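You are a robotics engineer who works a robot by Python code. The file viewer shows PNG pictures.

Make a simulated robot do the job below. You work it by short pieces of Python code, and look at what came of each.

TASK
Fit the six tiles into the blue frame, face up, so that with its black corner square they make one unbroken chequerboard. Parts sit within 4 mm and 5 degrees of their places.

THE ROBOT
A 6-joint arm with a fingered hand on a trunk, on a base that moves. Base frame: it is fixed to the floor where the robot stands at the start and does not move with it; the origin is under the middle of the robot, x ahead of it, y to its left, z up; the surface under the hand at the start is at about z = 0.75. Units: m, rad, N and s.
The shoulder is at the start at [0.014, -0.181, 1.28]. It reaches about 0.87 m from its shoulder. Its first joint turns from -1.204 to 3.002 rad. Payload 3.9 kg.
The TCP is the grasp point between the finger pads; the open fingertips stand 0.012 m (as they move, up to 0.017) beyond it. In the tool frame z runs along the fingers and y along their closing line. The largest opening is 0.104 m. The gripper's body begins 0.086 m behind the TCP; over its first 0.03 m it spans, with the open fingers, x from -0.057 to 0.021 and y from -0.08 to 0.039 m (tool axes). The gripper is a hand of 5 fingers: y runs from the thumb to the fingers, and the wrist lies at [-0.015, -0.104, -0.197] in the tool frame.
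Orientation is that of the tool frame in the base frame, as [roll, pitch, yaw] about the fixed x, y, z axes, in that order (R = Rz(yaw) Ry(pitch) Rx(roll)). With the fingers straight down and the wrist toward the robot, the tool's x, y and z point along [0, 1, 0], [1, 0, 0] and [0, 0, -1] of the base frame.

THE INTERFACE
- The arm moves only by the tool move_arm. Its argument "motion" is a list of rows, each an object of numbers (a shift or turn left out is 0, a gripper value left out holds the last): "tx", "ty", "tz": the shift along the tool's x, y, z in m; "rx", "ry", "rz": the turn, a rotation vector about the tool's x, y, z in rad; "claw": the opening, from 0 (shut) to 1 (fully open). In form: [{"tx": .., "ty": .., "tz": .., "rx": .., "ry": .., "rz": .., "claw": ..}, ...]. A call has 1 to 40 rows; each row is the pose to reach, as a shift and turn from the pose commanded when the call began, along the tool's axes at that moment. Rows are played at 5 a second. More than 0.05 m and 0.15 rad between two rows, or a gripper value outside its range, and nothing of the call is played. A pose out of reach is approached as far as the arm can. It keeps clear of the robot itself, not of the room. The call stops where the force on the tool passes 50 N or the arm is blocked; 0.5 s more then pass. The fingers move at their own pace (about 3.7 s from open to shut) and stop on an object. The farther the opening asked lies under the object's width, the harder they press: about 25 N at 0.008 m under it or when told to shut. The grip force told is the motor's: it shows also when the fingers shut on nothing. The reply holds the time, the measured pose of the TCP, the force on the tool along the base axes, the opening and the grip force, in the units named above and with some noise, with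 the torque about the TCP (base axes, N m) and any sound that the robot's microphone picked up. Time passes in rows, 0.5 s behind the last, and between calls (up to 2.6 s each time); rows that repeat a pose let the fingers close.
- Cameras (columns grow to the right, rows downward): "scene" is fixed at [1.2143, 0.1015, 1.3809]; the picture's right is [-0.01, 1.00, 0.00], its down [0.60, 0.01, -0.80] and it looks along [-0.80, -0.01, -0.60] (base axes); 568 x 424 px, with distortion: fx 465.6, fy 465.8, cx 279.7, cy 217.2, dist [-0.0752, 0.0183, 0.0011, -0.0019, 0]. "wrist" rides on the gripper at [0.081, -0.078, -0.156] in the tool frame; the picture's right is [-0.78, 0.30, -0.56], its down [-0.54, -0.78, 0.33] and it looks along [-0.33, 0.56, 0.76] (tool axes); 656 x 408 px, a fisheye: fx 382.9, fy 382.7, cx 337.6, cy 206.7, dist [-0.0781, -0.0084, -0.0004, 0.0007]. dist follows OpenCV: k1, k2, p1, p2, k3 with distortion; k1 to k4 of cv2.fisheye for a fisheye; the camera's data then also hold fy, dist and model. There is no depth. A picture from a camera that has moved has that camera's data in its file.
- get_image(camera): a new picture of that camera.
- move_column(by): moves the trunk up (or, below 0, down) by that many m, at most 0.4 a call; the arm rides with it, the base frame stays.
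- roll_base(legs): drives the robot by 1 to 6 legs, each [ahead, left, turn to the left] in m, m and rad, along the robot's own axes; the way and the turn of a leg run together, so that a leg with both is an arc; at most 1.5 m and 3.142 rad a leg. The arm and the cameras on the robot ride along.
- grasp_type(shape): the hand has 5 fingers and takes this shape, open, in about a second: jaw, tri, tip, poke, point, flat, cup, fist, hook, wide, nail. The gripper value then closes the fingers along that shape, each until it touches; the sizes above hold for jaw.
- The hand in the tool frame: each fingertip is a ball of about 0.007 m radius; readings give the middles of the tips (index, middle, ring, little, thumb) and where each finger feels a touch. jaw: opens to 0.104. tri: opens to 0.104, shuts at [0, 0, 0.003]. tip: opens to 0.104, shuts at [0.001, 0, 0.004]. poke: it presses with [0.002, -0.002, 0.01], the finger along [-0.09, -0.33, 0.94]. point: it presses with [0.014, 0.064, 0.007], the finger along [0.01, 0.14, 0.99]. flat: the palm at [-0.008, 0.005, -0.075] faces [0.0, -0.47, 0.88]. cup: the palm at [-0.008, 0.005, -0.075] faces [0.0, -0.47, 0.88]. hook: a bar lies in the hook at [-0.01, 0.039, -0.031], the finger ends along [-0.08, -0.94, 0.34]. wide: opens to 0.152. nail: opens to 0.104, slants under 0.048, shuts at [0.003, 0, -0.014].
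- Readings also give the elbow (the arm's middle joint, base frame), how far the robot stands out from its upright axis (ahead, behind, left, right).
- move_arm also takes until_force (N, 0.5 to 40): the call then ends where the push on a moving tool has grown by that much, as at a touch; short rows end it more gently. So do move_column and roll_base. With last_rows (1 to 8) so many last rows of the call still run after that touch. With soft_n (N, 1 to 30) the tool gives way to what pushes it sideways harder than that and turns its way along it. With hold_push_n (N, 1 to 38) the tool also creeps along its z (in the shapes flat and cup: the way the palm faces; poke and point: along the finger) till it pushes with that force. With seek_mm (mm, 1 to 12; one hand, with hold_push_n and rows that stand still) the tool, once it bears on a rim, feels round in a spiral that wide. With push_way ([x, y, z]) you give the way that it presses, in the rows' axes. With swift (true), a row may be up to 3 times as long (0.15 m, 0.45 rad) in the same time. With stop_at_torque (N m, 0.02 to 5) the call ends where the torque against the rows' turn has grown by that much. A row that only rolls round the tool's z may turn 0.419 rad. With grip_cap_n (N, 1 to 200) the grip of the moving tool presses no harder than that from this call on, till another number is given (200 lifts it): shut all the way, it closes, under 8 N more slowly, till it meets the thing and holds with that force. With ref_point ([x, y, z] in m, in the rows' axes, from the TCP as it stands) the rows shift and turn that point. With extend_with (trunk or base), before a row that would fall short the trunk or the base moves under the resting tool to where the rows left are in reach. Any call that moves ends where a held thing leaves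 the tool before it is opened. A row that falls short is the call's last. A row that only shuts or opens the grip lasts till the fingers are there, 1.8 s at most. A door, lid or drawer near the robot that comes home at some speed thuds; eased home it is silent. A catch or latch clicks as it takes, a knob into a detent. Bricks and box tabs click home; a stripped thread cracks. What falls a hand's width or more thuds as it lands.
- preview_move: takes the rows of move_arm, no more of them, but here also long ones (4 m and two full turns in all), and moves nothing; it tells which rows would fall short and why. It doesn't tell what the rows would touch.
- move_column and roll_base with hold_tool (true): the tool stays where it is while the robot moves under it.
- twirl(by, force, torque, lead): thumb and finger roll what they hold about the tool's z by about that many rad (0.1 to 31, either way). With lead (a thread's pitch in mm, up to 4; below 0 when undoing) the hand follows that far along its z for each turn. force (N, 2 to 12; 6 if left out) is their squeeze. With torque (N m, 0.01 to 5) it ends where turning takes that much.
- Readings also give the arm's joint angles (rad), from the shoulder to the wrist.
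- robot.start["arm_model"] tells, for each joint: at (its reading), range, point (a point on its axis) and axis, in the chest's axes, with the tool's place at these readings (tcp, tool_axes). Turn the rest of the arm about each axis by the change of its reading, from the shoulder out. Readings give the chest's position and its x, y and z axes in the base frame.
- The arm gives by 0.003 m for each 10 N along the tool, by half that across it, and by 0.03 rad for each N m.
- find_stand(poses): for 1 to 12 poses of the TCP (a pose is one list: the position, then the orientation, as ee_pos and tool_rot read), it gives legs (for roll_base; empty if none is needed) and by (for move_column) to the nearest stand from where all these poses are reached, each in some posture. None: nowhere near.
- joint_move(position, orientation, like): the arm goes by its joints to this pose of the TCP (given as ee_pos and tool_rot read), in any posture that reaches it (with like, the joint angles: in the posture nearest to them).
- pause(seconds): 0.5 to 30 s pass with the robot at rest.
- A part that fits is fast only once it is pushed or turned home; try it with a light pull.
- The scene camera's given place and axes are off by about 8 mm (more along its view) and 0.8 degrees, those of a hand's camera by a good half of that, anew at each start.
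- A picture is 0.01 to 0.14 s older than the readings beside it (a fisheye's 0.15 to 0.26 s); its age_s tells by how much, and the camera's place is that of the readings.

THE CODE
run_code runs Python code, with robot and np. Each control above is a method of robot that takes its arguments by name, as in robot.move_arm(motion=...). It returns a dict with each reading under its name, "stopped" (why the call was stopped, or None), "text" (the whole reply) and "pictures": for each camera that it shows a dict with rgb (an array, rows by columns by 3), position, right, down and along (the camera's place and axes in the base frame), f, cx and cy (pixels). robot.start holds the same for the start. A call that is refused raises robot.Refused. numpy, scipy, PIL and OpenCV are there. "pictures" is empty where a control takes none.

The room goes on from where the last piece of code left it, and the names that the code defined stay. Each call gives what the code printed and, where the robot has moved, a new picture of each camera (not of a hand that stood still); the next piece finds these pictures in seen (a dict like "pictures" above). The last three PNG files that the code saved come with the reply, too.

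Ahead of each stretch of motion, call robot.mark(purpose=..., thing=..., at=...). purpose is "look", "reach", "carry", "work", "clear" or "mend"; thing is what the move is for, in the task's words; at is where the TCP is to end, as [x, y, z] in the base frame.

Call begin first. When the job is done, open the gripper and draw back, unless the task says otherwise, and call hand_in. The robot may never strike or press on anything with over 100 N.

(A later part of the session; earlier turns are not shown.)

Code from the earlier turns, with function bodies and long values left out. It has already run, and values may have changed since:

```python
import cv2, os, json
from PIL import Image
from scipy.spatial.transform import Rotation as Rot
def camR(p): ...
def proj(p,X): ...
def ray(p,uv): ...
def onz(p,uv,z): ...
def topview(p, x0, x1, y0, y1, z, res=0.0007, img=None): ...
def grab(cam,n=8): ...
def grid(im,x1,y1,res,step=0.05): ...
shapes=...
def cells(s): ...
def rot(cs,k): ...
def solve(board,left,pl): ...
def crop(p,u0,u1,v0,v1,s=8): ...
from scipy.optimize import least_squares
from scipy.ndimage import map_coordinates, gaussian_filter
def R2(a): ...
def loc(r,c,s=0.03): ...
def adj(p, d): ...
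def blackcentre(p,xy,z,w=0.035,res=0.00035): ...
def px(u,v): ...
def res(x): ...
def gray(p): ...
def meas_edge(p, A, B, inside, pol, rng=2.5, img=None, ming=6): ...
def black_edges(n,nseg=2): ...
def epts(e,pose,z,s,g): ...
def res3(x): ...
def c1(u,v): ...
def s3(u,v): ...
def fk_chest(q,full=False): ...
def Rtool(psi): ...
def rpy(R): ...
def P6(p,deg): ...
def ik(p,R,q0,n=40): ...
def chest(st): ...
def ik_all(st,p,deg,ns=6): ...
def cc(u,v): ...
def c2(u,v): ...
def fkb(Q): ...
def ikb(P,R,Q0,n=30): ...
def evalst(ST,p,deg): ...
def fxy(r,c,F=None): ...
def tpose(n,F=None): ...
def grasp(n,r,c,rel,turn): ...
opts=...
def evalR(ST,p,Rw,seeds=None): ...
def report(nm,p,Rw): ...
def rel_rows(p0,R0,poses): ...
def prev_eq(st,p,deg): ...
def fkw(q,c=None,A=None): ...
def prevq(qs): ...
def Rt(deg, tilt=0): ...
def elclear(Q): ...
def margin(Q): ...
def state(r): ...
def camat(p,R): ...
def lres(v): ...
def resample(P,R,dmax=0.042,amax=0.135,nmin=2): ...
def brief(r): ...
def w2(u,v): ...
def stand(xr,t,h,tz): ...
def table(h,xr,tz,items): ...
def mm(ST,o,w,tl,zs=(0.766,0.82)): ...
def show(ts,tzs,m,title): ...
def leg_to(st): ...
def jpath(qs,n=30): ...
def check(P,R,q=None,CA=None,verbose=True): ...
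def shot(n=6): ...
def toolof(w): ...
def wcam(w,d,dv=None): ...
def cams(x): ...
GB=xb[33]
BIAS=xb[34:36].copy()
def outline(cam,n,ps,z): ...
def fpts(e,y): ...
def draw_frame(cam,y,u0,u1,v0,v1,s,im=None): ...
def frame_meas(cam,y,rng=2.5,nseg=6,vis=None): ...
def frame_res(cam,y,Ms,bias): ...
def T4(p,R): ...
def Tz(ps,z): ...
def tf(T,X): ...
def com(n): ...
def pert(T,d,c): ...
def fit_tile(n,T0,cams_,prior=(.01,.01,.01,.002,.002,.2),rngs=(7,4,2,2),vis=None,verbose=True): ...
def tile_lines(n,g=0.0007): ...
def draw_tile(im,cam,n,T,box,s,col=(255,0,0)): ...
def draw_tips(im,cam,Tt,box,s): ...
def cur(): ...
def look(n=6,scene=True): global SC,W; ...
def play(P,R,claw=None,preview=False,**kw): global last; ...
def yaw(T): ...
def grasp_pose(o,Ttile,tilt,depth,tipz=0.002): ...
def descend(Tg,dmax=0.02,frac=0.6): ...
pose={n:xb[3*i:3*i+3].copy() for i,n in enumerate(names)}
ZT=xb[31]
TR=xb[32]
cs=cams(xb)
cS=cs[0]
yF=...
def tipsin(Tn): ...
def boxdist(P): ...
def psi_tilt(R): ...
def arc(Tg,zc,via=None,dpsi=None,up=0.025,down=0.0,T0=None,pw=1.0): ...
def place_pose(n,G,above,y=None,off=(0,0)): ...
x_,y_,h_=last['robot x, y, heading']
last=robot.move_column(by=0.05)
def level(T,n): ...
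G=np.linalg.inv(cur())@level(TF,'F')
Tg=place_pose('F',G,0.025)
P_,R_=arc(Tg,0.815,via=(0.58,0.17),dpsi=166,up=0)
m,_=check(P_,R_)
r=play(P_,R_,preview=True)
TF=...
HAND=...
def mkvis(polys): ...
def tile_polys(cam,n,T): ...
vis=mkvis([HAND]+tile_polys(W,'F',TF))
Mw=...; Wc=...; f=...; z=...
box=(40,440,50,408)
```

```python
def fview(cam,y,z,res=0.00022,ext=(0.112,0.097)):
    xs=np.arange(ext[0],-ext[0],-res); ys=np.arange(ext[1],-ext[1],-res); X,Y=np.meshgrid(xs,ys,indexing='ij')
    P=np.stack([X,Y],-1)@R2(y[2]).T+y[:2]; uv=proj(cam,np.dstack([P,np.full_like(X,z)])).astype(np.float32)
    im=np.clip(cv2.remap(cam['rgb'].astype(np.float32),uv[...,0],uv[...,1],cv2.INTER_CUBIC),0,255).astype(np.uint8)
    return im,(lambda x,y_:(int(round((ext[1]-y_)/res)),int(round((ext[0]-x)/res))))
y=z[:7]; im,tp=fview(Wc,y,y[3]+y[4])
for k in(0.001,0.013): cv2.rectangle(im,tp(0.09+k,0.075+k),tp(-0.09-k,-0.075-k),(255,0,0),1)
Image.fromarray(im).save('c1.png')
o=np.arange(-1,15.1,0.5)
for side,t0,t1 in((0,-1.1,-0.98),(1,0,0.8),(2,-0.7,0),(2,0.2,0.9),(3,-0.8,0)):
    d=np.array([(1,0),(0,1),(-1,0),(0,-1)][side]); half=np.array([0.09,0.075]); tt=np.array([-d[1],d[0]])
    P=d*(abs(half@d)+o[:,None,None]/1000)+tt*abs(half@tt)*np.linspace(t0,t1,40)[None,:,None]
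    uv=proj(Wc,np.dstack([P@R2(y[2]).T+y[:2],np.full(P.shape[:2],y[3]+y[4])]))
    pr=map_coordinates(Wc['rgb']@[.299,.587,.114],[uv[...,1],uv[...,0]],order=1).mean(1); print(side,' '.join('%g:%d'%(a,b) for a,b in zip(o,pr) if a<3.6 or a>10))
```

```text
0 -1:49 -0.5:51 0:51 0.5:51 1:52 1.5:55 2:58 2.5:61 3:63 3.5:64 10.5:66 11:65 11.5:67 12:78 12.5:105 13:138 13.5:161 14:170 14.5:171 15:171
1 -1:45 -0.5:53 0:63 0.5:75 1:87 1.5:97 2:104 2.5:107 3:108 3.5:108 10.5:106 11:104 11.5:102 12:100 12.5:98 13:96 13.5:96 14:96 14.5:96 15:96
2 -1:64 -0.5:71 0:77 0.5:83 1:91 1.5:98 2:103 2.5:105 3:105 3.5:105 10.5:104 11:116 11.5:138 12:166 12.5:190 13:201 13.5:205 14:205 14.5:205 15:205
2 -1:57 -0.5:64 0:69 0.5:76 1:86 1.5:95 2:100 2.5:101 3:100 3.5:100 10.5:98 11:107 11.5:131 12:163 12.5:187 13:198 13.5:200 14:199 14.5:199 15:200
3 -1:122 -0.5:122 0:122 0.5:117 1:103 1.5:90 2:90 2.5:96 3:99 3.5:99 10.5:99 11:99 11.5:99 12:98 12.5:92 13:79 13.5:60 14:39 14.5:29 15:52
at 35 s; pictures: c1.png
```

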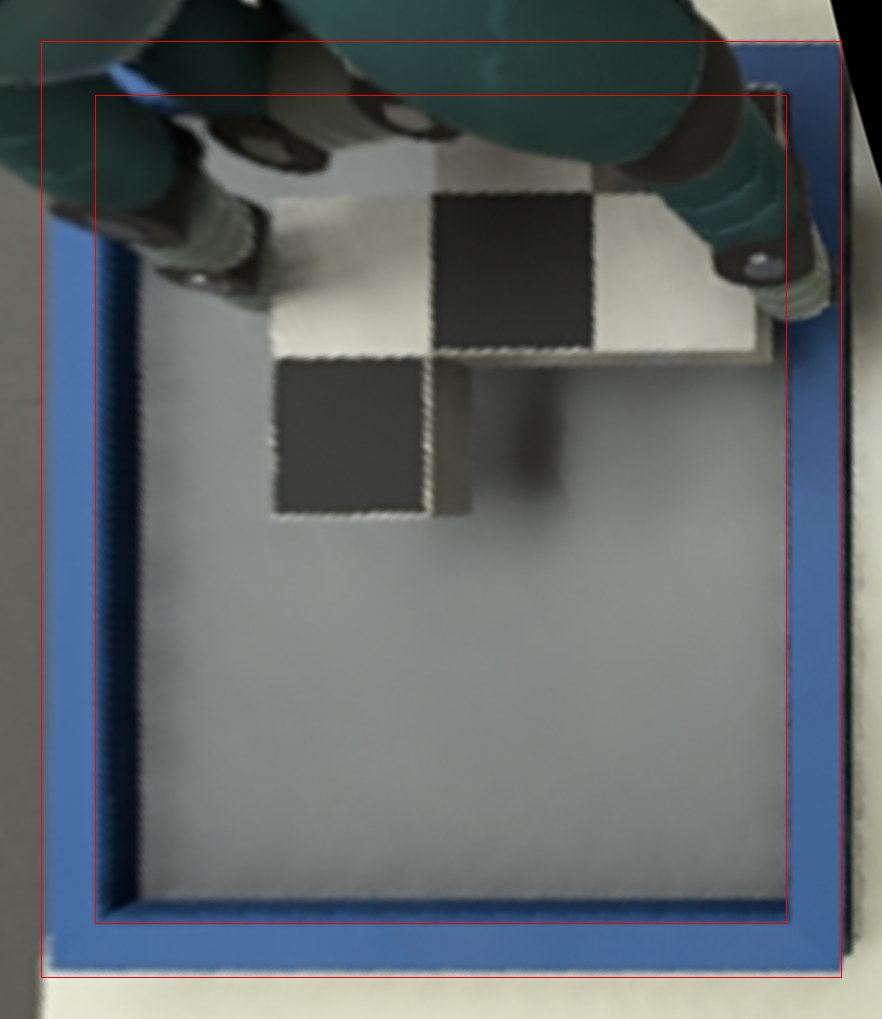

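```python
def frame_meas(cam,y,rng=2.5,nseg=6,vis=None,foot=True):
    out=[]; rgb=np.asarray(cam['rgb'],float); Y=rgb@[.299,.587,.114]; Bl=rgb[...,2]-rgb[...,0]
    for side in range(4):
        for kind in('in','out','foot'):
            k=1.1 if kind=='out' else 0.94; ts=np.linspace(-k,k,nseg+1)
            for t0,t1 in zip(ts[:-1],ts[1:]):
                e=(side,kind,t0,t1); A_,B_,C_=fpts(e,y); M0=(A_+B_)/2; nn=(M0-C_)/np.linalg.norm(M0-C_); v=cam['position']-M0
                sl=v@nn/v[2]; wpx=abs(sl)*0.010*np.linalg.norm(proj(cam,M0+nn*.001)-proj(cam,M0))*1000
                if vis is not None and not(vis(cam,A_) and vis(cam,B_) and vis(cam,M0)): continue
                if kind=='in': pol=-1; ok=sl>0 and foot
                elif kind=='foot': pol=-1; ok=sl<0 and wpx>2.5 and foot
                else: pol=-1 if sl>0 else 1; ok=sl<0 or wpx>2.0
                if not ok: continue
                m=meas_edge(cam,A_,B_,C_,pol,rng=rng,img=Y,ming=8)
                if m: out.append(('f',e,m,pol*min(1,m[2]/50)))
                elif kind=='out' and sl<0:
                    m=meas_edge(cam,A_,B_,C_,-1,rng=rng,img=Bl,ming=8)
                    if m: out.append(('f',e,m,0))
    for e in black_edges('#'):
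        A_,B_,C_=epts(e,np.r_[fxy(0,4,y),y[2]],y[3]+0.016,0.03,GB)
        if vis is not None and not(vis(cam,A_) and vis(cam,B_)): continue
        m=meas_edge(cam,A_,B_,C_,1,rng=rng,ming=12)
        if m: out.append(('b',e,m,1))
    return out
def fit_frame(cam,y0,vis=None,free=False,foot=True,rngs=(5,3,2,2)):
    z=np.r_[y0,np.zeros(2)]; fe=cam['model']=='fisheye'
    for rng in rngs:
        Wc=adj(cam,np.r_[0,0,0,z[7:],0]); Mw=frame_meas(Wc,z[:7],rng if fe else 2,14 if fe else 8,vis,foot)
        f=least_squares(lambda z:np.r_[frame_res(adj(cam,np.r_[0,0,0,z[7:],0]),z[:7],Mw,BIAS[int(fe)]),np.repeat(np.r_[z[7:]/0.001,(z[3]-y0[3])/0.001,(z[4:7]-y0[4:7])/(0.001 if free else 1e-5)]/3,9)],z,x_scale=0.01,loss='soft_l1'); z=f.x
    # express in the unadjusted camera's world
    y=z[:7].copy(); c=Rot.from_rotvec(-np.r_[z[7:],0]).apply(np.r_[y[:2],y[3]]-cam['position'])+cam['position']; y[[0,1,3]]=c
    print('frame',y.round(4),'deg',np.degrees(y[2]).round(2),'tilt',z[7:].round(4),'n',[sum(m[0]=='f' and m[1][0]==s for m in Mw) for s in range(4)],sum(m[0]=='b' for m in Mw),'med',(np.median(np.abs(f.fun[:len(Mw)]))*.25).round(2))
    return y
y0=np.r_[0.489,0.3818,0.189,0.754,0.010,0.0006,0.012]
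fit_frame(W,y0,vis,True); fit_frame(cS,y0,None,True); fit_frame(cs[2],y0,None,True)
yW=fit_frame(W,y0,vis); yS=fit_frame(cS,y0)
def err(n,T,y):
    Tp=Tz(tpose(n,y),y[3]+0.016); c=com(n); d=tf(T,c)-tf(Tp,c); rv=Rot.from_matrix(T[:3,:3]@Tp[:3,:3].T).as_rotvec()
    print(n,'off its place (frame axes) mm',(np.r_[R2(-y[2])@d[:2],d[2]]*1000).round(1),'rot deg',np.degrees(np.r_[R2(-y[2])@rv[:2],rv[2]]).round(2))
err('F',TF,yW)
```

```text
frame [4.901e-01 3.828e-01 1.931e-01 7.538e-01 1.010e-02 7.000e-04 1.210e-02] deg 11.07 tilt [-0.0004 -0.0006] n [1, 20, 28, 9] 0 med 0.04
frame [0.486  0.3835 0.1848 0.753  0.0102 0.0012 0.0115] deg 10.59 tilt [0.0005 0.0009] n [13, 16, 16, 13] 8 med 0.1
frame [0.4886 0.3831 0.1857 0.755  0.0103 0.0011 0.0114] deg 10.64 tilt [-0.0006  0.    ] n [14, 14, 0, 25] 8 med 0.09
frame [4.901e-01 3.827e-01 1.931e-01 7.542e-01 1.000e-02 6.000e-04 1.200e-02] deg 11.06 tilt [-0.0004 -0.0006] n [1, 20, 28, 9] 0 med 0.05
frame [4.873e-01 3.830e-01 1.848e-01 7.544e-01 1.000e-02 6.000e-04 1.200e-02] deg 10.59 tilt [0.     0.0002] n [13, 16, 16, 13] 8 med 0.12
F off its place (frame axes) mm [-1.9 -1.4 29.6] rot deg [0.14 0.16 0.34]
at 35 s; pictures: none, as the robot has not moved
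```

```python
yF=np.r_[0.4893,0.3828,0.189,0.754,0.010,0.0006,0.012]; FR=yF[:3].copy()
placed={}
def measure(n,show=False,foot=True):
    global TF,yW,G
    look(); TF=fit_tile(n,cur()@G,[W],prior=(.01,.01,.01,.05,.05,.2),vis=mkvis([HANDS.get(n,HAND)]))
    polys=[HANDS.get(n,HAND)]+tile_polys(W,n,TF)
    for k,Tk in placed.items(): polys+=tile_polys(W,k,Tz(yF,yF[3])@Tk)
    yW=fit_frame(W,yF,mkvis(polys),foot=foot); err(n,TF,yW); G=np.linalg.inv(cur())@TF
    if show:
        box=(0,656,0,408); Image.fromarray(draw_tile(draw_frame(W,yW,*box,2),W,n,TF,box,2)).save('c1.png')
HANDS={}
def Glev(n): return np.linalg.inv(cur())@level(TF,n)
Tg=place_pose('F',Glev('F'),0.018,yW)
robot.mark(purpose='carry',thing='F-shaped tile',at=(Tg[:3,3]-[0,0,0.012]).tolist())
play(*descend(Tg,dmax=0.006)); measure('F')
```

```text
t 36.1 pos [0.5402, 0.3628, 0.7866] rot [3.138, -0.248, -2.969] F [-0.6, 0.3, 0.2] gap 0.0889 grip 7.6 q [0.935, -0.157, 0.0, 0.916, 0.595, -1.749, -1.07] base [-0.0078, 0.1908, 0.359] trunk [-0.283, 0.175] tips [-0.0009, 0.0504, 0.0049] [0.0011, -0.0495, 0.0031] stopped None
   touch: [[0.0002, 0.0455, -0.0008], -, -, -, [0.0008, -0.0435, 0.0015]]
   joints allow a turn about the tool's z of: [0.698, -0.175]
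   stops so far: 1
F shift mm [-0.2  1.1  0.4] rot deg [ 0.58  0.5  -0.19] sd [0.05 0.28 0.54] [0.53 0.45 0.19] n [22] med 0.04
frame [4.898e-01 3.813e-01 1.847e-01 7.550e-01 1.000e-02 6.000e-04 1.200e-02] deg 10.58 tilt [-0.0004 -0.0006] n [0, 21, 28, 9] 0 med 0.06
F off its place (frame axes) mm [ 0.6  1.1 17.2] rot deg [ 0.6   0.44 -0.01]
at 36 s; pictures: scene, wrist
```

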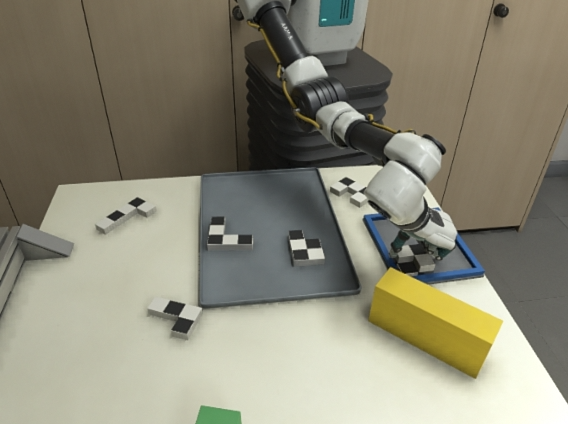

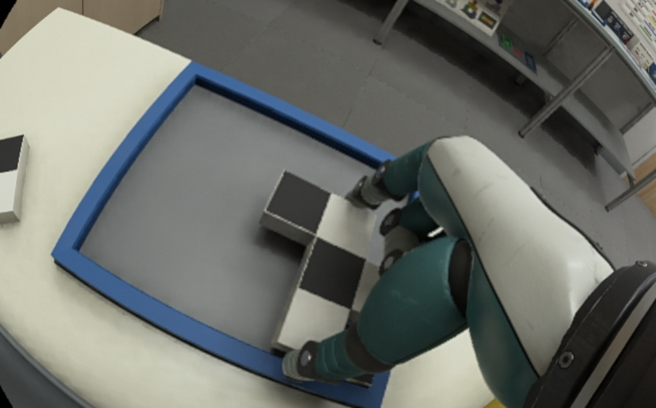

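```python
print(W['position'],seen['wrist']['position'],seen['wrist']['age_s'])
measure('F',True); print(W['position'])
q=robot.get_image(camera='wrist')['pictures']['wrist']; print(q['position'],q['age_s'],toolof(q)[0],rpy(toolof(q)[1]),last['tool_rot'])
box=(375,455,225,295); Image.fromarray(crop(SC,*box,11)).save('c2.png')
```

```text
[0.51458479 0.27521082 0.96050573] [0.5159 0.2771 0.9589] 0.194
F shift mm [ 0.  0. -0.] rot deg [0.03 0.03 0.01] sd [0.05 0.31 0.62] [0.59 0.49 0.2 ] n [22] med 0.04
frame [4.898e-01 3.813e-01 1.846e-01 7.550e-01 1.000e-02 6.000e-04 1.200e-02] deg 10.58 tilt [-0.0004 -0.0006] n [0, 21, 28, 9] 0 med 0.06
F off its place (frame axes) mm [ 0.6  1.1 17.2] rot deg [0.64 0.46 0.  ]
[0.51458479 0.27521082 0.96050573]
[0.5159 0.2771 0.9589] 0.194 [0.54260644 0.35974193 0.78878094] [3.1386549718485193, -0.24850961843582864, -2.968187574424882] [3.138, -0.248, -2.969]
at 36 s; pictures: c1.png, c2.png
```

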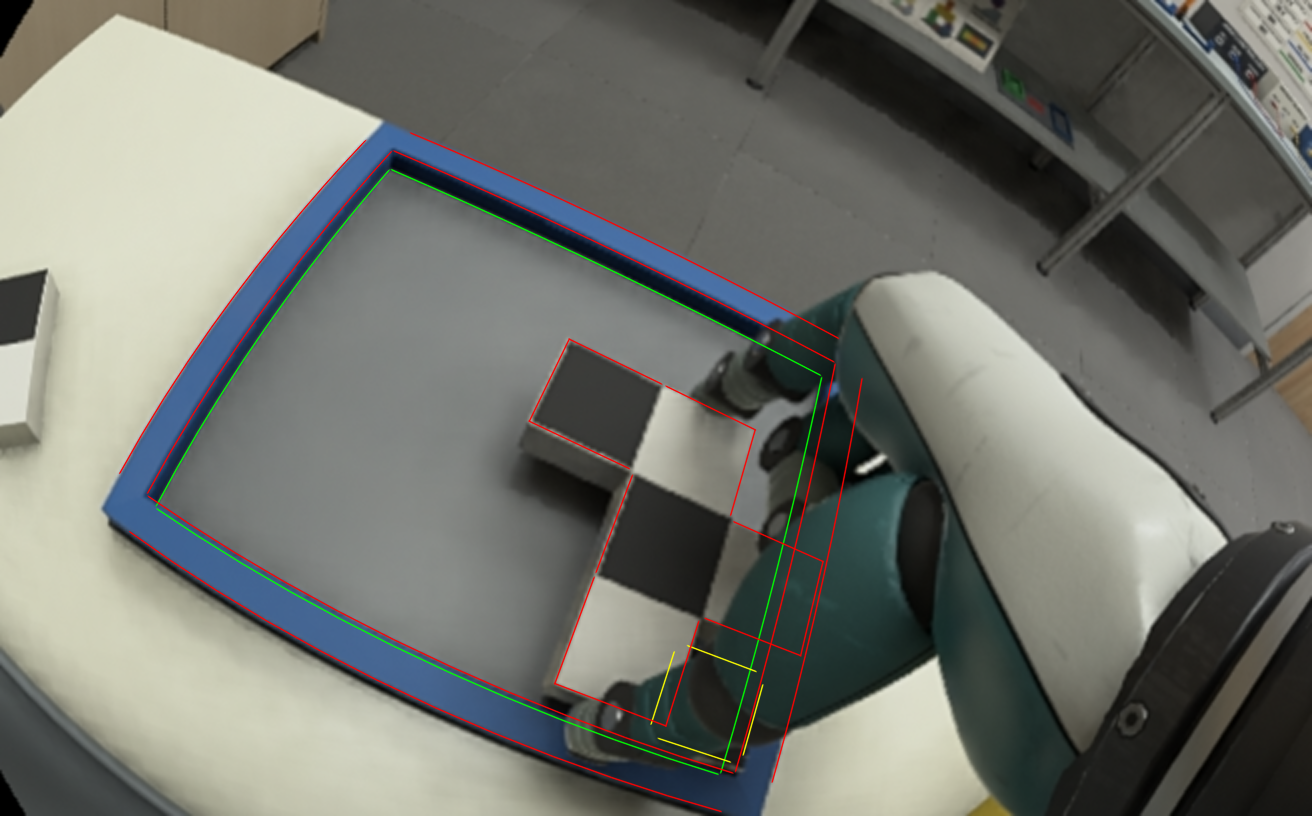

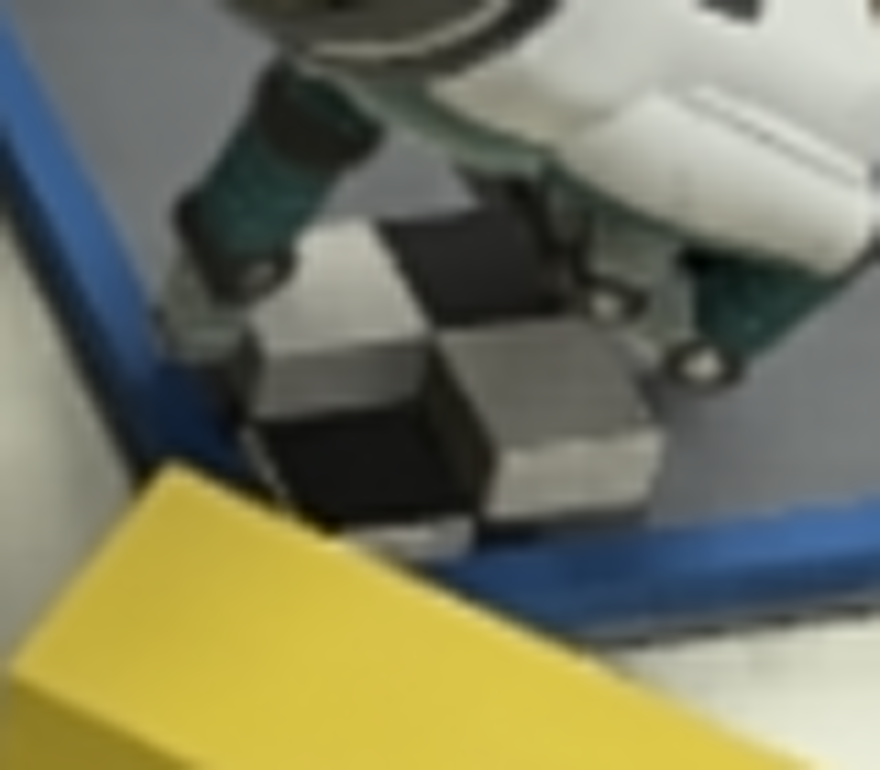

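```python
def insert(n,to=0.003,off=(0,0),force=3,step=0.002,lead=2):
    T=cur(); Tg=place_pose(n,Glev(n),to,yW,off); z0=T[2,3]; k=int(np.ceil((z0-Tg[2,3])/step))
    zs=np.r_[z0-0.0003*np.arange(1,lead+1),np.linspace(z0-0.0003*lead,Tg[2,3],k+1)[1:]]
    play([np.r_[Tg[:2,3],z] for z in zs],[Tg[:3,:3]]*len(zs),until_force=force); print('torque',last['torque'])
insert('F',off=(0,0.0002)); measure('F',True)
box=(375,455,225,295); Image.fromarray(crop(SC,*box,11)).save('c2.png')
```

```text
t 38.6 pos [0.541, 0.3633, 0.7779] rot [3.138, -0.248, -2.971] F [0.1, 0.6, -0.1] gap 0.0894 grip 8.3 q [0.939, -0.159, 0.0, 0.876, 0.59, -1.717, -1.089] base [-0.0078, 0.1908, 0.359] trunk [-0.283, 0.174] tips [-0.0002, 0.0502, 0.0047] [0.0002, -0.0501, 0.0025] stopped stopped in row 10: the force on the tool changed by as much as was asked; the commanded pose now lies on the row's line, as far along as the tool got
   touch: [[0.0004, 0.0452, -0.0005], -, -, -, [0.0001, -0.0451, 0.0023]]
   joints allow a turn about the tool's z of: [0.698, -0.175]
   stops so far: 1
torque [0.01, -0.02, -0.01]
F shift mm [-0.1 -0.   0.4] rot deg [0.01 0.67 0.32] sd [0.05 0.28 0.52] [0.59 0.43 0.18] n [22] med 0.07
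frame [4.906e-01 3.811e-01 1.838e-01 7.565e-01 1.000e-02 6.000e-04 1.200e-02] deg 10.53 tilt [-0.0008 -0.0011] n [0, 22, 28, 13] 0 med 0.1
F off its place (frame axes) mm [0.4 2.9 6.3] rot deg [0.76 1.09 0.28]
at 39 s; pictures: scene, wrist, c1.png, c2.png
```

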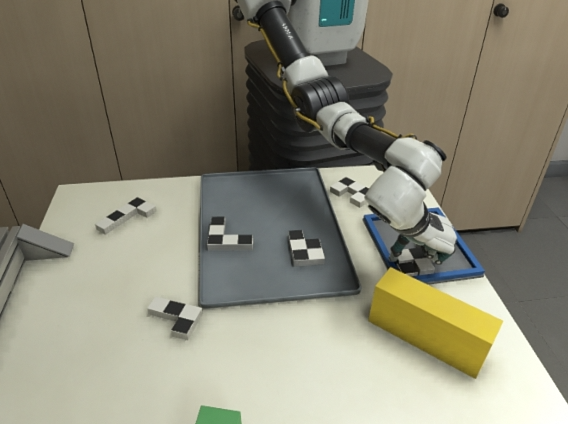

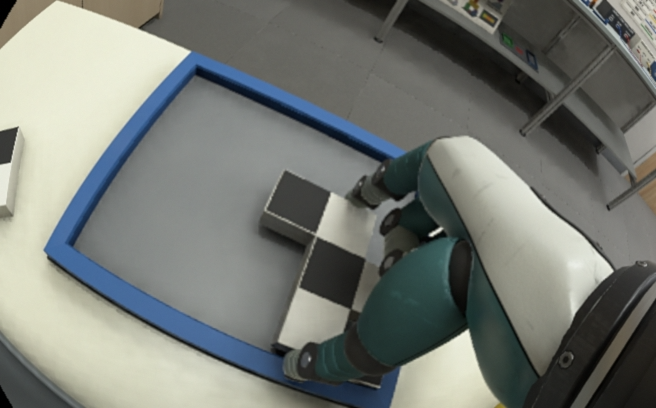

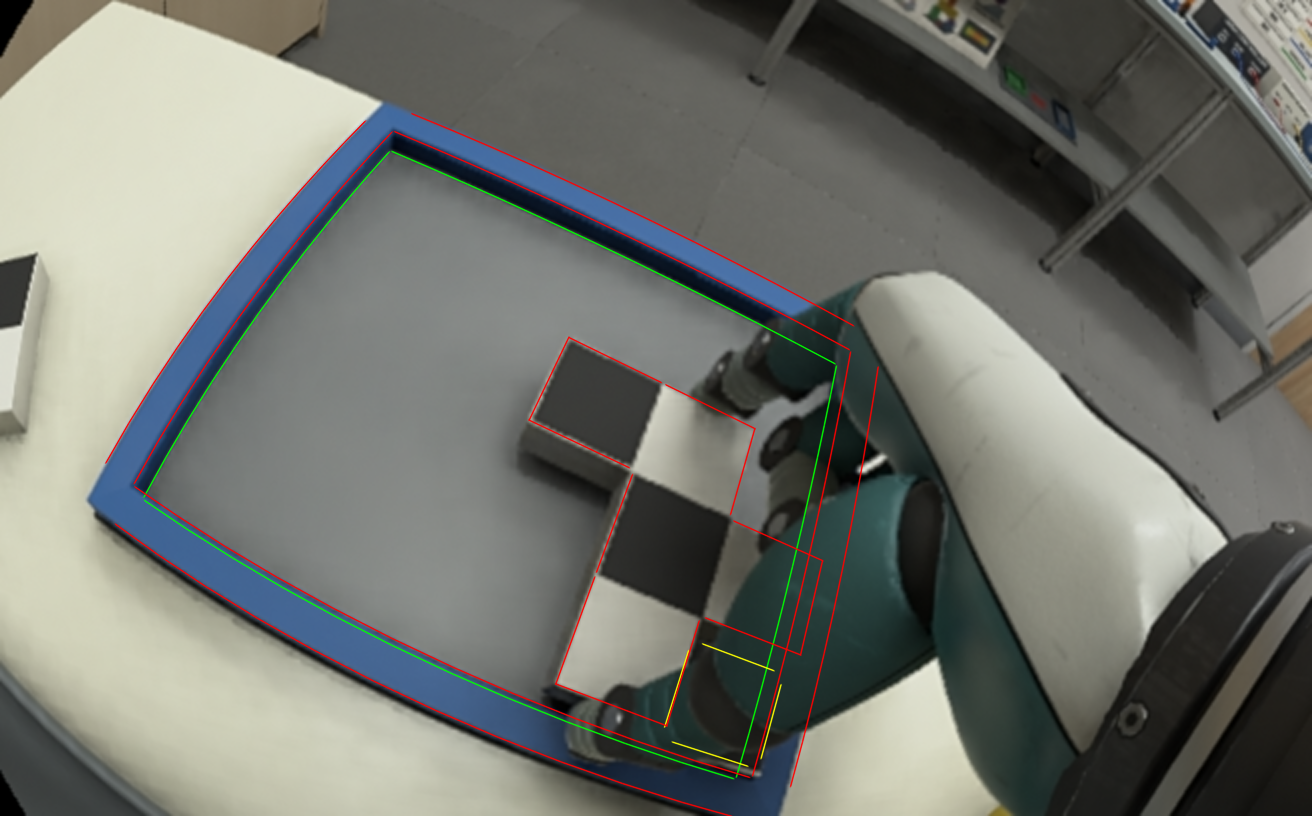

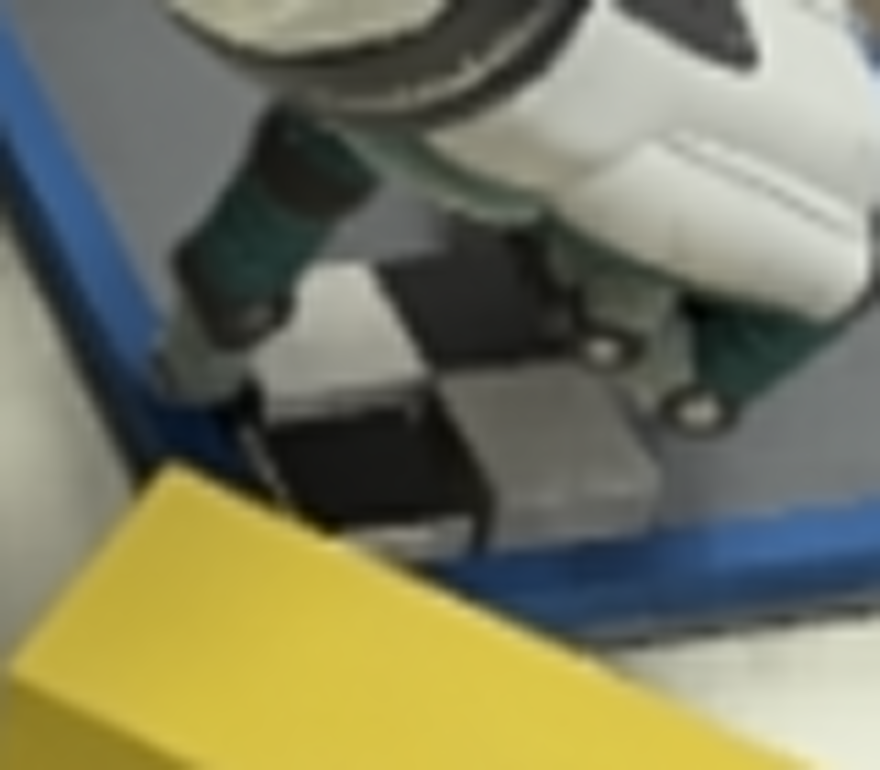

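```python
def nudge(n,off=(0,0),dz=0.0,**kw):
    T=cur(); Tg=place_pose(n,Glev(n),0,yW,off); p=np.r_[Tg[:2,3],T[2,3]+dz]
    play([(p+T[:3,3])/2,p,p],[Tg[:3,:3]]*3,**kw)
nudge('F',off=(0.0002,0)); measure('F')
```

```text
t 39.7 pos [0.5395, 0.3611, 0.7782] rot [3.137, -0.249, -2.979] F [-0.2, -0.4, 0.0] gap 0.0924 grip 8.1 q [0.925, -0.154, 0.0, 0.902, 0.593, -1.726, -1.079] base [-0.0078, 0.1907, 0.359] trunk [-0.283, 0.174] tips [-0.0002, 0.0502, 0.0047] [-0.0001, -0.0511, 0.0041] stopped None
   touch: [[-0.0002, 0.0446, -0.0006], -, -, -, [0.0, -0.0451, 0.0028]]
   joints allow a turn about the tool's z of: [0.698, -0.175]
   stops so far: 1
F shift mm [ 0.3  0.2 -0.8] rot deg [ 0.23 -0.42  0.35] sd [0.05 0.33 0.68] [0.46 0.45 0.18] n [21] med 0.04
frame [4.899e-01 3.815e-01 1.834e-01 7.568e-01 1.000e-02 6.000e-04 1.200e-02] deg 10.51 tilt [-0.0014 -0.0011] n [1, 22, 28, 19] 0 med 0.08
F off its place (frame axes) mm [-0.4  0.2  5.5] rot deg [0.97 0.76 0.17]
at 40 s; pictures: scene, wrist
```

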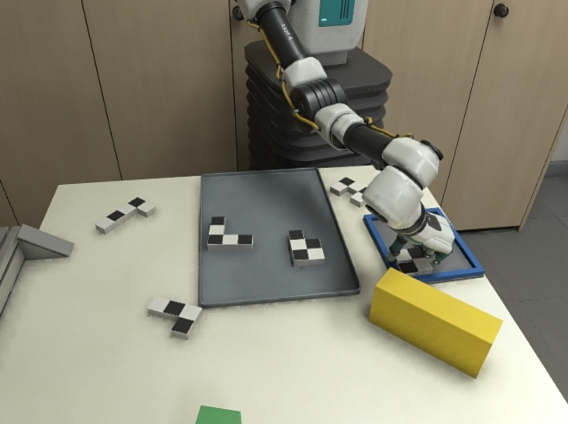

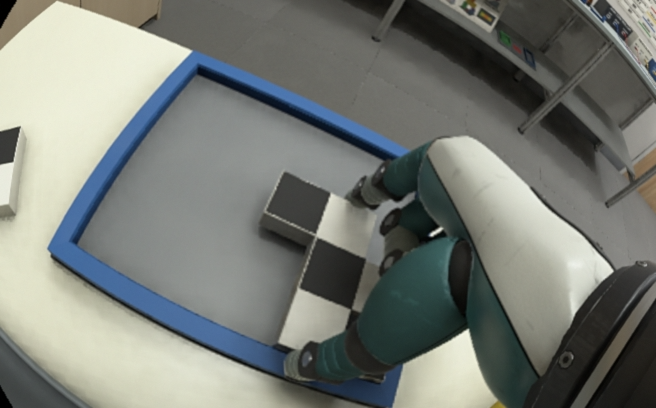

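```python
def release(n,name,claw,rise=0.03,wait=2):
    global yW
    T=cur(); p=T[:3,3]; R=T[:3,:3]
    robot.mark(purpose='clear',thing=name,at=(p+[0,0,rise]).tolist())
    play([p]*wait+[p+[0,0,rise*k] for k in(0.15,0.55,1)],[R]*(wait+3),claw=claw)
    seat(n)
def seat(n):
    global yW
    look(); polys=[HANDS.get(n,HAND)]+tile_polys(W,n,Tz(tpose(n,yF),0.77))
    for k,Tk in placed.items(): polys+=tile_polys(W,k,Tz(yF,yF[3])@Tk)
    yW=fit_frame(W,yF,mkvis(polys),foot=len(placed)<2)
    for k in [n]+[k for k in placed if k!=n]:
        Tn=fit_tile(k,Tz(tpose(k,yW),yW[3]+0.016),[W],prior=(.003,.003,.002,.01,.01,.03),rngs=(5,3,2,2),vis=mkvis([HANDS.get(n,HAND)])); err(k,Tn,yW)
        if k==n: placed[n]=np.linalg.inv(Tz(yW,yW[3]))@Tn
    box=(350,495,195,295); Image.fromarray(crop(SC,*box,7)).save('c2.png')
release('F','F-shaped tile',0.97)
```

```text
t 42.4 pos [0.5392, 0.3597, 0.8085] rot [3.136, -0.247, -2.977] F [0.2, -0.2, -0.4] gap 0.0959 grip 0.1 q [0.92, -0.159, 0.0, 1.016, 0.602, -1.813, -1.014] base [-0.0078, 0.1908, 0.359] trunk [-0.283, 0.174] tips [-0.0003, 0.0561, 0.0024] [0.0, -0.0578, 0.0027] stopped None
   joints allow a turn about the tool's z of: [0.698, -0.349]
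   stops so far: 1
frame [4.893e-01 3.819e-01 1.847e-01 7.566e-01 1.000e-02 6.000e-04 1.200e-02] deg 10.58 tilt [-0.0013 -0.0006] n [1, 20, 28, 9] 0 med 0.06
F shift mm [ 0.3 -0.7  0.7] rot deg [ 0.13  0.41 -0.2 ] sd [0.06 0.19 0.42] [0.41 0.38 0.17] n [24] med 0.04
F off its place (frame axes) mm [ 0.2 -0.8  0.7] rot deg [ 0.2   0.38 -0.2 ]
at 42 s; pictures: scene, wrist, c2.png
```

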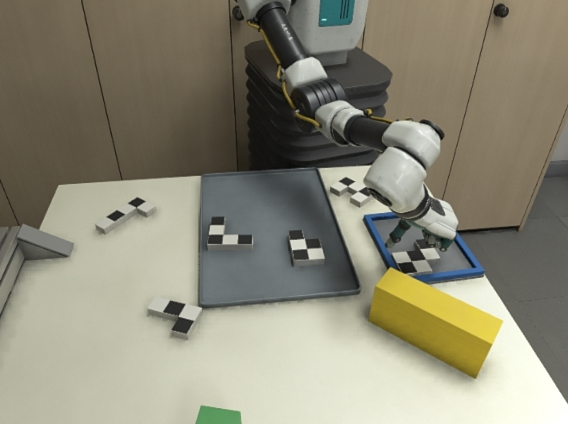

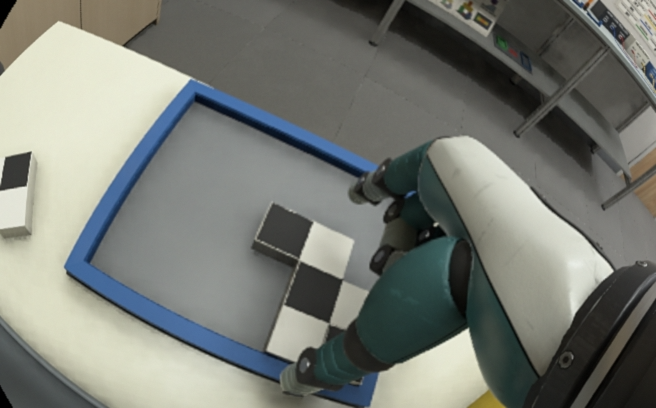

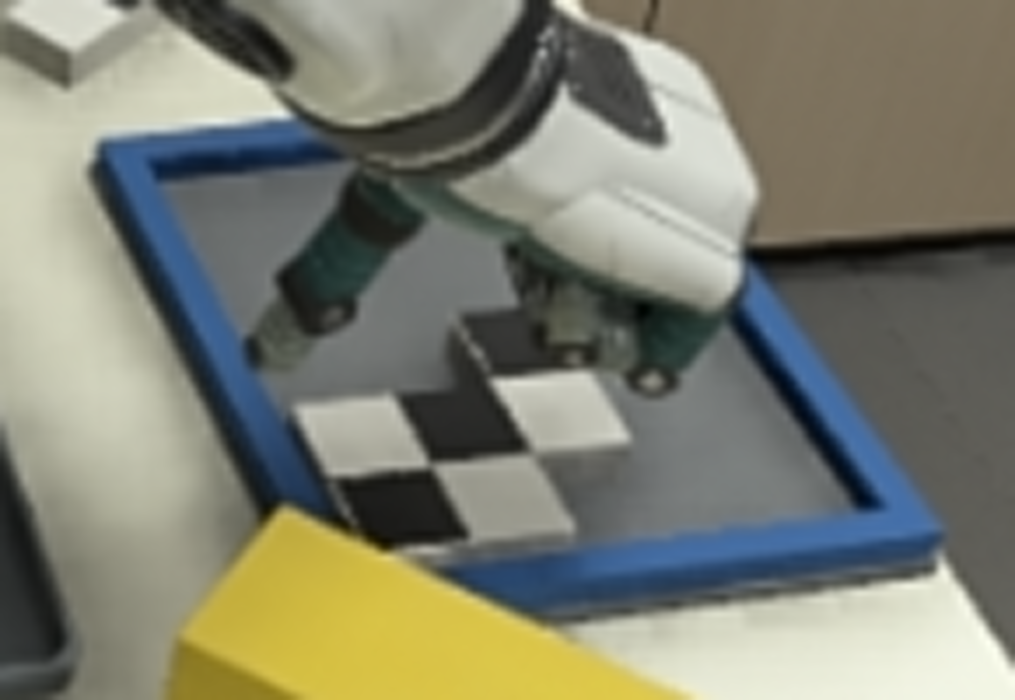

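```python
o=opts[5]; Tg=grasp_pose(o,Tz(pose['L4'],ZT),0,-0.03,0.004); print(Tg[:3,3],psi_tilt(Tg[:3,:3]))
P_,R_=arc(Tg,0.83,via=(0.58,0.14),up=0); m,_=check(P_,R_); print(boxdist(P_).round(3).min()); r=play(P_,R_,preview=True)
if m.min()>0.03 and 'every row' in r['text']:
    robot.mark(purpose='reach',thing='short L tile',at=(Tg[:3,3]-[0,0,0.034]).tolist())
    play(P_,R_,claw=0.45); look()
    box=(0,656,0,408); Image.fromarray(draw_tile(draw_tips(crop(W,*box,2),W,cur(),box,2),W,'L4',Tz(pose['L4'],ZT),box,2)).save('c1.png')
```

```text
[ 0.67455641 -0.07778839  0.79999573] (np.float64(-15.641273675395391), np.float64(0.0))
margins [17, 16, 17, 20, 25, 30, 36, 42, 48, 53, 57, 61, 63, 65, 67, 69, 71] max dq 0.16 elbow z min 0.891 end q [ 0.44  0.54  0.    1.46  0.18 -1.29  0.57]
0.093
17 rows: every row is in reach
t 46.4 pos [0.6772, -0.0763, 0.7974] rot [-3.135, 0.001, 1.297] F [-0.6, 0.2, 0.7] gap 0.0468 grip 0.1 q [0.457, 0.522, 0.0, 1.457, 0.161, -1.304, 0.565] base [-0.0078, 0.1908, 0.359] trunk [-0.283, 0.174] tips [-0.0002, 0.0301, 0.0038] [0.0006, -0.0316, 0.0029] stopped None
   joints allow a turn about the tool's z of: [1.571, -1.571]
   stops so far: 1
at 46 s; pictures: scene, wrist, c1.png
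```

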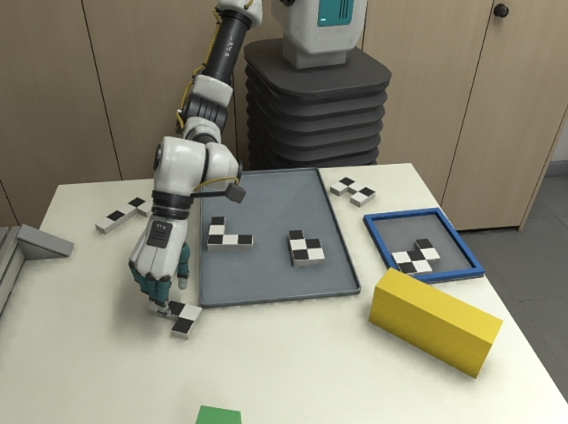

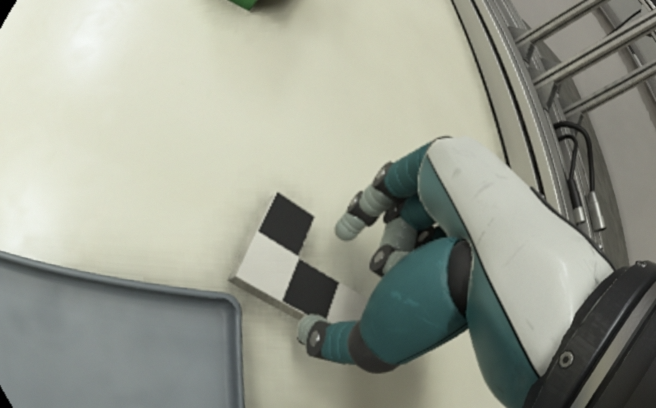

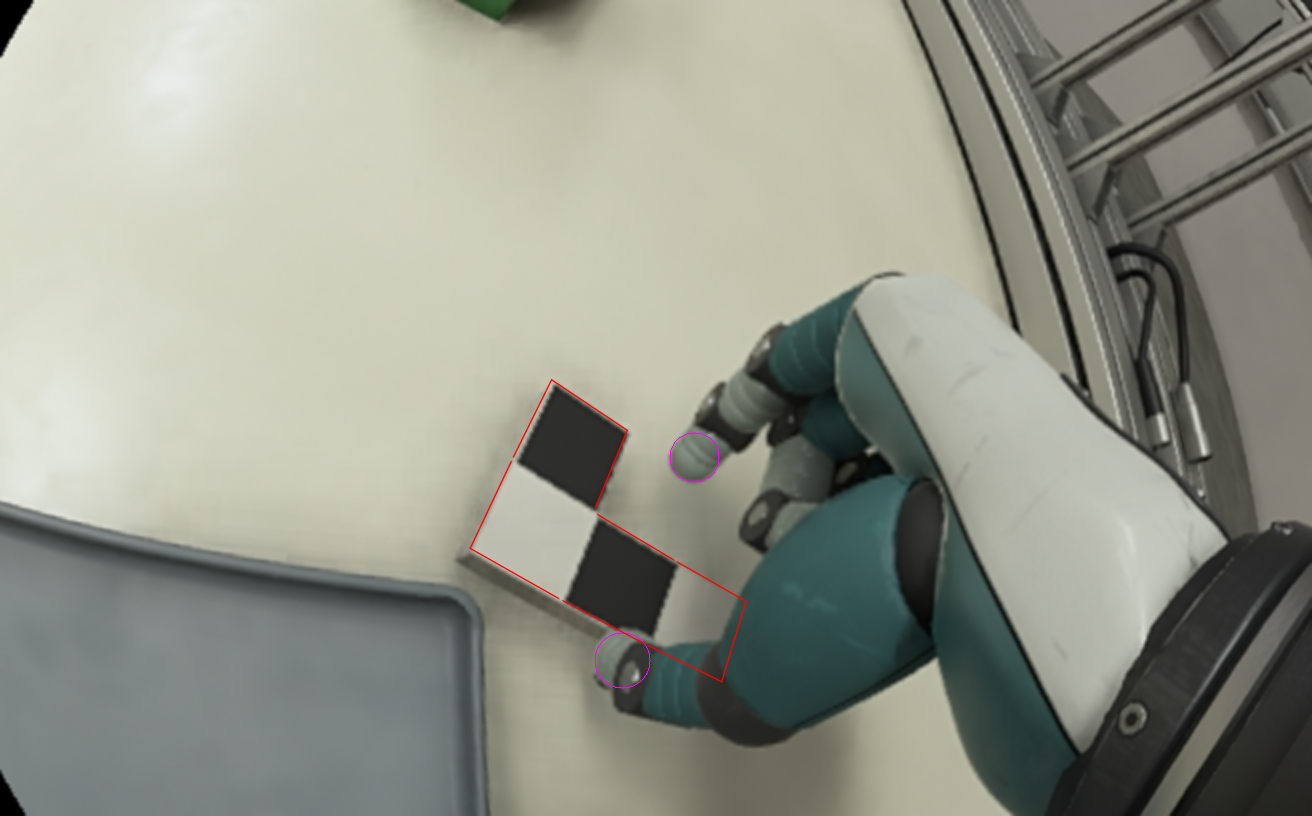

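```python
PALM=np.array([(382,160),(425,132),(470,130),(656,240),(656,408),(478,408),(465,335),(420,358),(385,376),(350,368),(350,320),(368,282),(368,250),(378,215)],np.float32)
def handpolys():
    T=cur(); a=np.linspace(0,2*np.pi,12); circ=lambda c,r:np.c_[c[0]+r*np.cos(a),c[1]+r*np.sin(a)]
    i,t=proj(W,tf(T,[last['fingertips'][0],last['fingertips'][4]]))
    return [PALM,cv2.convexHull(np.float32(np.r_[circ(i,14),[(382,158),(420,145),(420,200)],[(i+[382,158])/2-[10,10]]]))[:,0],cv2.convexHull(np.float32(np.r_[circ(t,16),circ(t+[6,4],17),[(357,316),(365,368)]]))[:,0]]
def measure(n,show=False,foot=True):
    global TF,yW,G
    look(); hp=handpolys(); TF=fit_tile(n,cur()@G,[W],prior=(.01,.01,.01,.05,.05,.2),vis=mkvis(hp))
    polys=hp+tile_polys(W,n,TF)
    for k,Tk in placed.items(): polys+=tile_polys(W,k,Tz(yF,yF[3])@Tk)
    yW=fit_frame(W,yF,mkvis(polys),foot=foot); err(n,TF,yW); G=np.linalg.inv(cur())@TF
    if show:
        box=(0,656,0,408); Image.fromarray(draw_tile(draw_frame(W,yW,*box,2),W,n,TF,box,2)).save('c1.png')
def seat(n):
    global yW
    look(); hp=handpolys(); polys=hp+tile_polys(W,n,Tz(tpose(n,yF),0.77))
    for k,Tk in placed.items(): polys+=tile_polys(W,k,Tz(yF,yF[3])@Tk)
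    yW=fit_frame(W,yF,mkvis(polys),foot=len(placed)<3)
    for k in [n]+[k for k in placed if k!=n]:
        Tn=fit_tile(k,Tz(tpose(k,yW),yW[3]+0.016),[W],prior=(.003,.003,.002,.01,.01,.03),rngs=(5,3,2,2),vis=mkvis(hp)); err(k,Tn,yW)
        if k==n: placed[n]=np.linalg.inv(Tz(yW,yW[3]))@Tn
    box=(350,495,195,295); Image.fromarray(crop(SC,*box,7)).save('c2.png')
def pick(o,name,tilt,width,depth=0.0045,tipz=0.0035):
    global TF,G
    n=o[0]; TF=fit_tile(n,Tz(pose[n],ZT+(TR if n in 'PV' else 0)),[W],vis=mkvis(handpolys()))
    Tg=grasp_pose(o,TF,tilt,depth,tipz); P_,R_=descend(Tg,dmax=0.012)
    robot.mark(purpose='reach',thing=name,at=Tg[:3,3].tolist())
    c=(width-0.008)/0.104
    play(list(P_)+[P_[-1]]*3,list(R_)+[R_[-1]]*3,claw=[None]*(len(P_)+1)+[c,c],grip_cap_n=8)
    look(); TF=fit_tile(n,TF,[W],prior=(.01,.01,.01,.01,.01,.2),vis=mkvis(handpolys())); tipsin(TF); G=Glev(n)
pick(opts[5],'short L tile',0,0.029)
box=(200,440,150,408); Image.fromarray(draw_tile(draw_tips(crop(W,*box,3),W,cur(),box,3),W,'L4',TF,box,3)).save('c1.png')
```

```text
L4 shift mm [-1.  -0.4  1.3] rot deg [-0.01 -0.05 -0.01] sd [0.3  0.29 0.6 ] [0.11 0.12 0.18] n [21] med 0.11
t 49.4 pos [0.6732, -0.0768, 0.766] rot [-3.141, -0.001, 1.296] F [-0.6, 1.9, -0.1] gap 0.0282 grip 8.4 q [0.419, 0.503, 0.0, 1.41, 0.138, -1.215, 0.578] base [-0.0078, 0.1908, 0.359] trunk [-0.283, 0.174] tips [-0.0002, 0.0187, 0.0041] [-0.0002, -0.0199, 0.0023] stopped None
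   mean force: [-0.07, -0.17, 0.0]
   touch: [[0.0, 0.0139, 0.0034], -, -, -, [0.0003, -0.0146, 0.0017]]
   joints allow a turn about the tool's z of: [1.571, -1.571]
   stops so far: 1
L4 shift mm [-1.2  1.5  0.9] rot deg [-0.15  0.67 -0.22] sd [0.38 0.38 0.63] [0.46 0.34 0.25] n [15] med 0.06
tips in tile frame [array([-0.0104, -0.0278, -0.0062]), array([-0.049 , -0.0279, -0.0047])] tcp [-0.0291 -0.0276 -0.0023]
at 49 s; pictures: scene, wrist, c1.png
```

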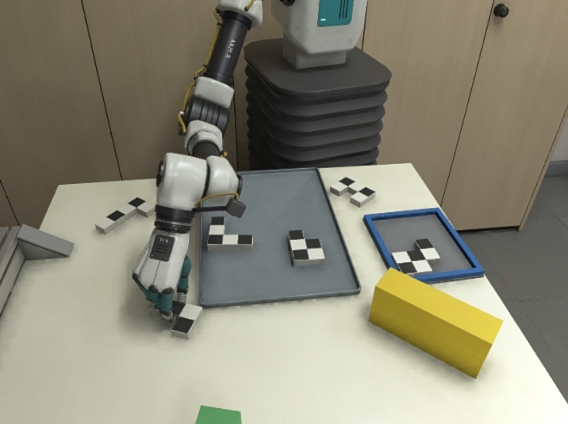

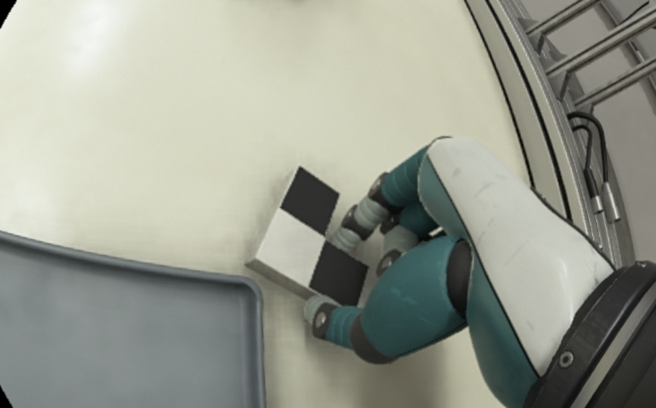

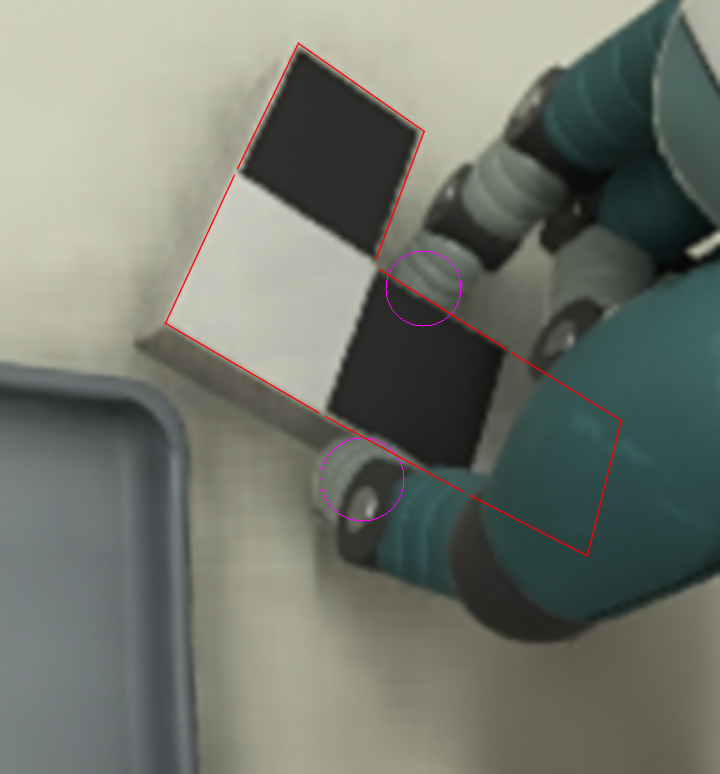

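```python
stB=stand(0.03,0.55,20,0.02)
Tp=place_pose('L4',G,0.045)
robot.mark(purpose='carry',thing='short L tile',at=place_pose('L4',G,0.005)[:3,3].tolist())
last=robot.move_column(by=0.12); brief(last); print(last['chest position'],last['chest axes'])
look(); TF=fit_tile('L4',cur()@G,[W],prior=(.01,.01,.01,.05,.05,.2),vis=mkvis(handpolys()))
def before_base(Tp,st):
    x,y,h=last['robot x, y, heading']; return Tz([x,y,h],0)@np.linalg.inv(Tz([st[0],st[1],np.radians(st[2])],0))@Tp
Tg=before_base(Tp,stB); print(Tg[:3,3])
P_,R_=arc(Tg,0.855,up=0); m,_=check(P_,R_); r=play(P_,R_,preview=True)
if m.min()>0.03 and 'every row' in r['text'] and last['finger_gap']>0.024:
    play(P_,R_)
    last=robot.roll_base(legs=[leg_to(stB)]); brief(last)
```

```text
t 51.5 pos [0.6729, -0.0781, 0.8853] rot [3.136, -0.002, 1.295] F [0.6, -0.7, -1.1] gap 0.0282 grip 8.2 q [0.414, 0.468, 0.0, 1.312, 0.106, -1.173, 0.55] base [-0.0078, 0.1908, 0.359] trunk [-0.403, 0.054] tips [-0.0002, 0.0187, 0.0041] [-0.0002, -0.0199, 0.0023] stopped None
   touch: [[0.0, 0.015, 0.0046], -, -, -, [-0.0005, -0.0156, 0.0023]]
   stops so far: 1
[-0.0279, 0.179, 1.2997] [[0.9381, 0.3463, -0.0101], [-0.3463, 0.9381, 0.0034], [0.0106, 0.0003, 0.9999]]
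L4 shift mm [-0.3  0.5  0.5] rot deg [-2.09  1.92  0.06] sd [0.46 0.48 0.81] [0.68 0.43 0.28] n [15] med 0.03
[ 0.46322049 -0.0115095   0.81283167]
margins [85, 85, 84, 77, 65, 56, 53, 55] max dq 0.16 elbow z min 1.01 end q [-0.3   0.47  0.    1.96  0.22 -1.01  0.39]
8 rows: every row is in reach
t 54.2 pos [0.4617, -0.0118, 0.8147] rot [-3.14, 0.001, 1.774] F [0.3, -0.3, -0.4] gap 0.0282 grip 7.7 q [-0.302, 0.469, 0.0, 1.977, 0.209, -1.019, 0.391] base [-0.0078, 0.1907, 0.359] trunk [-0.403, 0.054] tips [-0.0002, 0.0187, 0.0041] [-0.0002, -0.0199, 0.0023] stopped None
   touch: [[0.0003, 0.0154, 0.0039], -, -, -, [0.0001, -0.0152, 0.0022]]
   joints allow a turn about the tool's z of: [1.92, -2.094]
   stops so far: 1
t 58.5 pos [0.4226, 0.3272, 0.816] rot [-3.141, 0.007, 1.753] F [0.1, 0.0, 0.3] gap 0.0282 grip 8.0 q [-0.305, 0.49, 0.0, 1.969, 0.227, -1.004, 0.4] base [-0.0382, 0.5358, 0.336] trunk [-0.402, 0.055] tips [-0.0002, 0.0187, 0.0041] [-0.0002, -0.0199, 0.0023] stopped stopped in leg 1: the robot was blocked (trunk on something outside, right, 0.75 m up); the commanded pose is now the measured one
   touch: [[0.0002, 0.016, 0.0036], -, -, -, [0.0005, -0.015, 0.0022]]
   the trunk leant on something, up to 67 N
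   hardest press of base, trunk or arm so far: 67 N
   stops so far: 2
at 58 s; hardest press of base, trunk or arm so far: 67 N; pictures: scene, wrist
```

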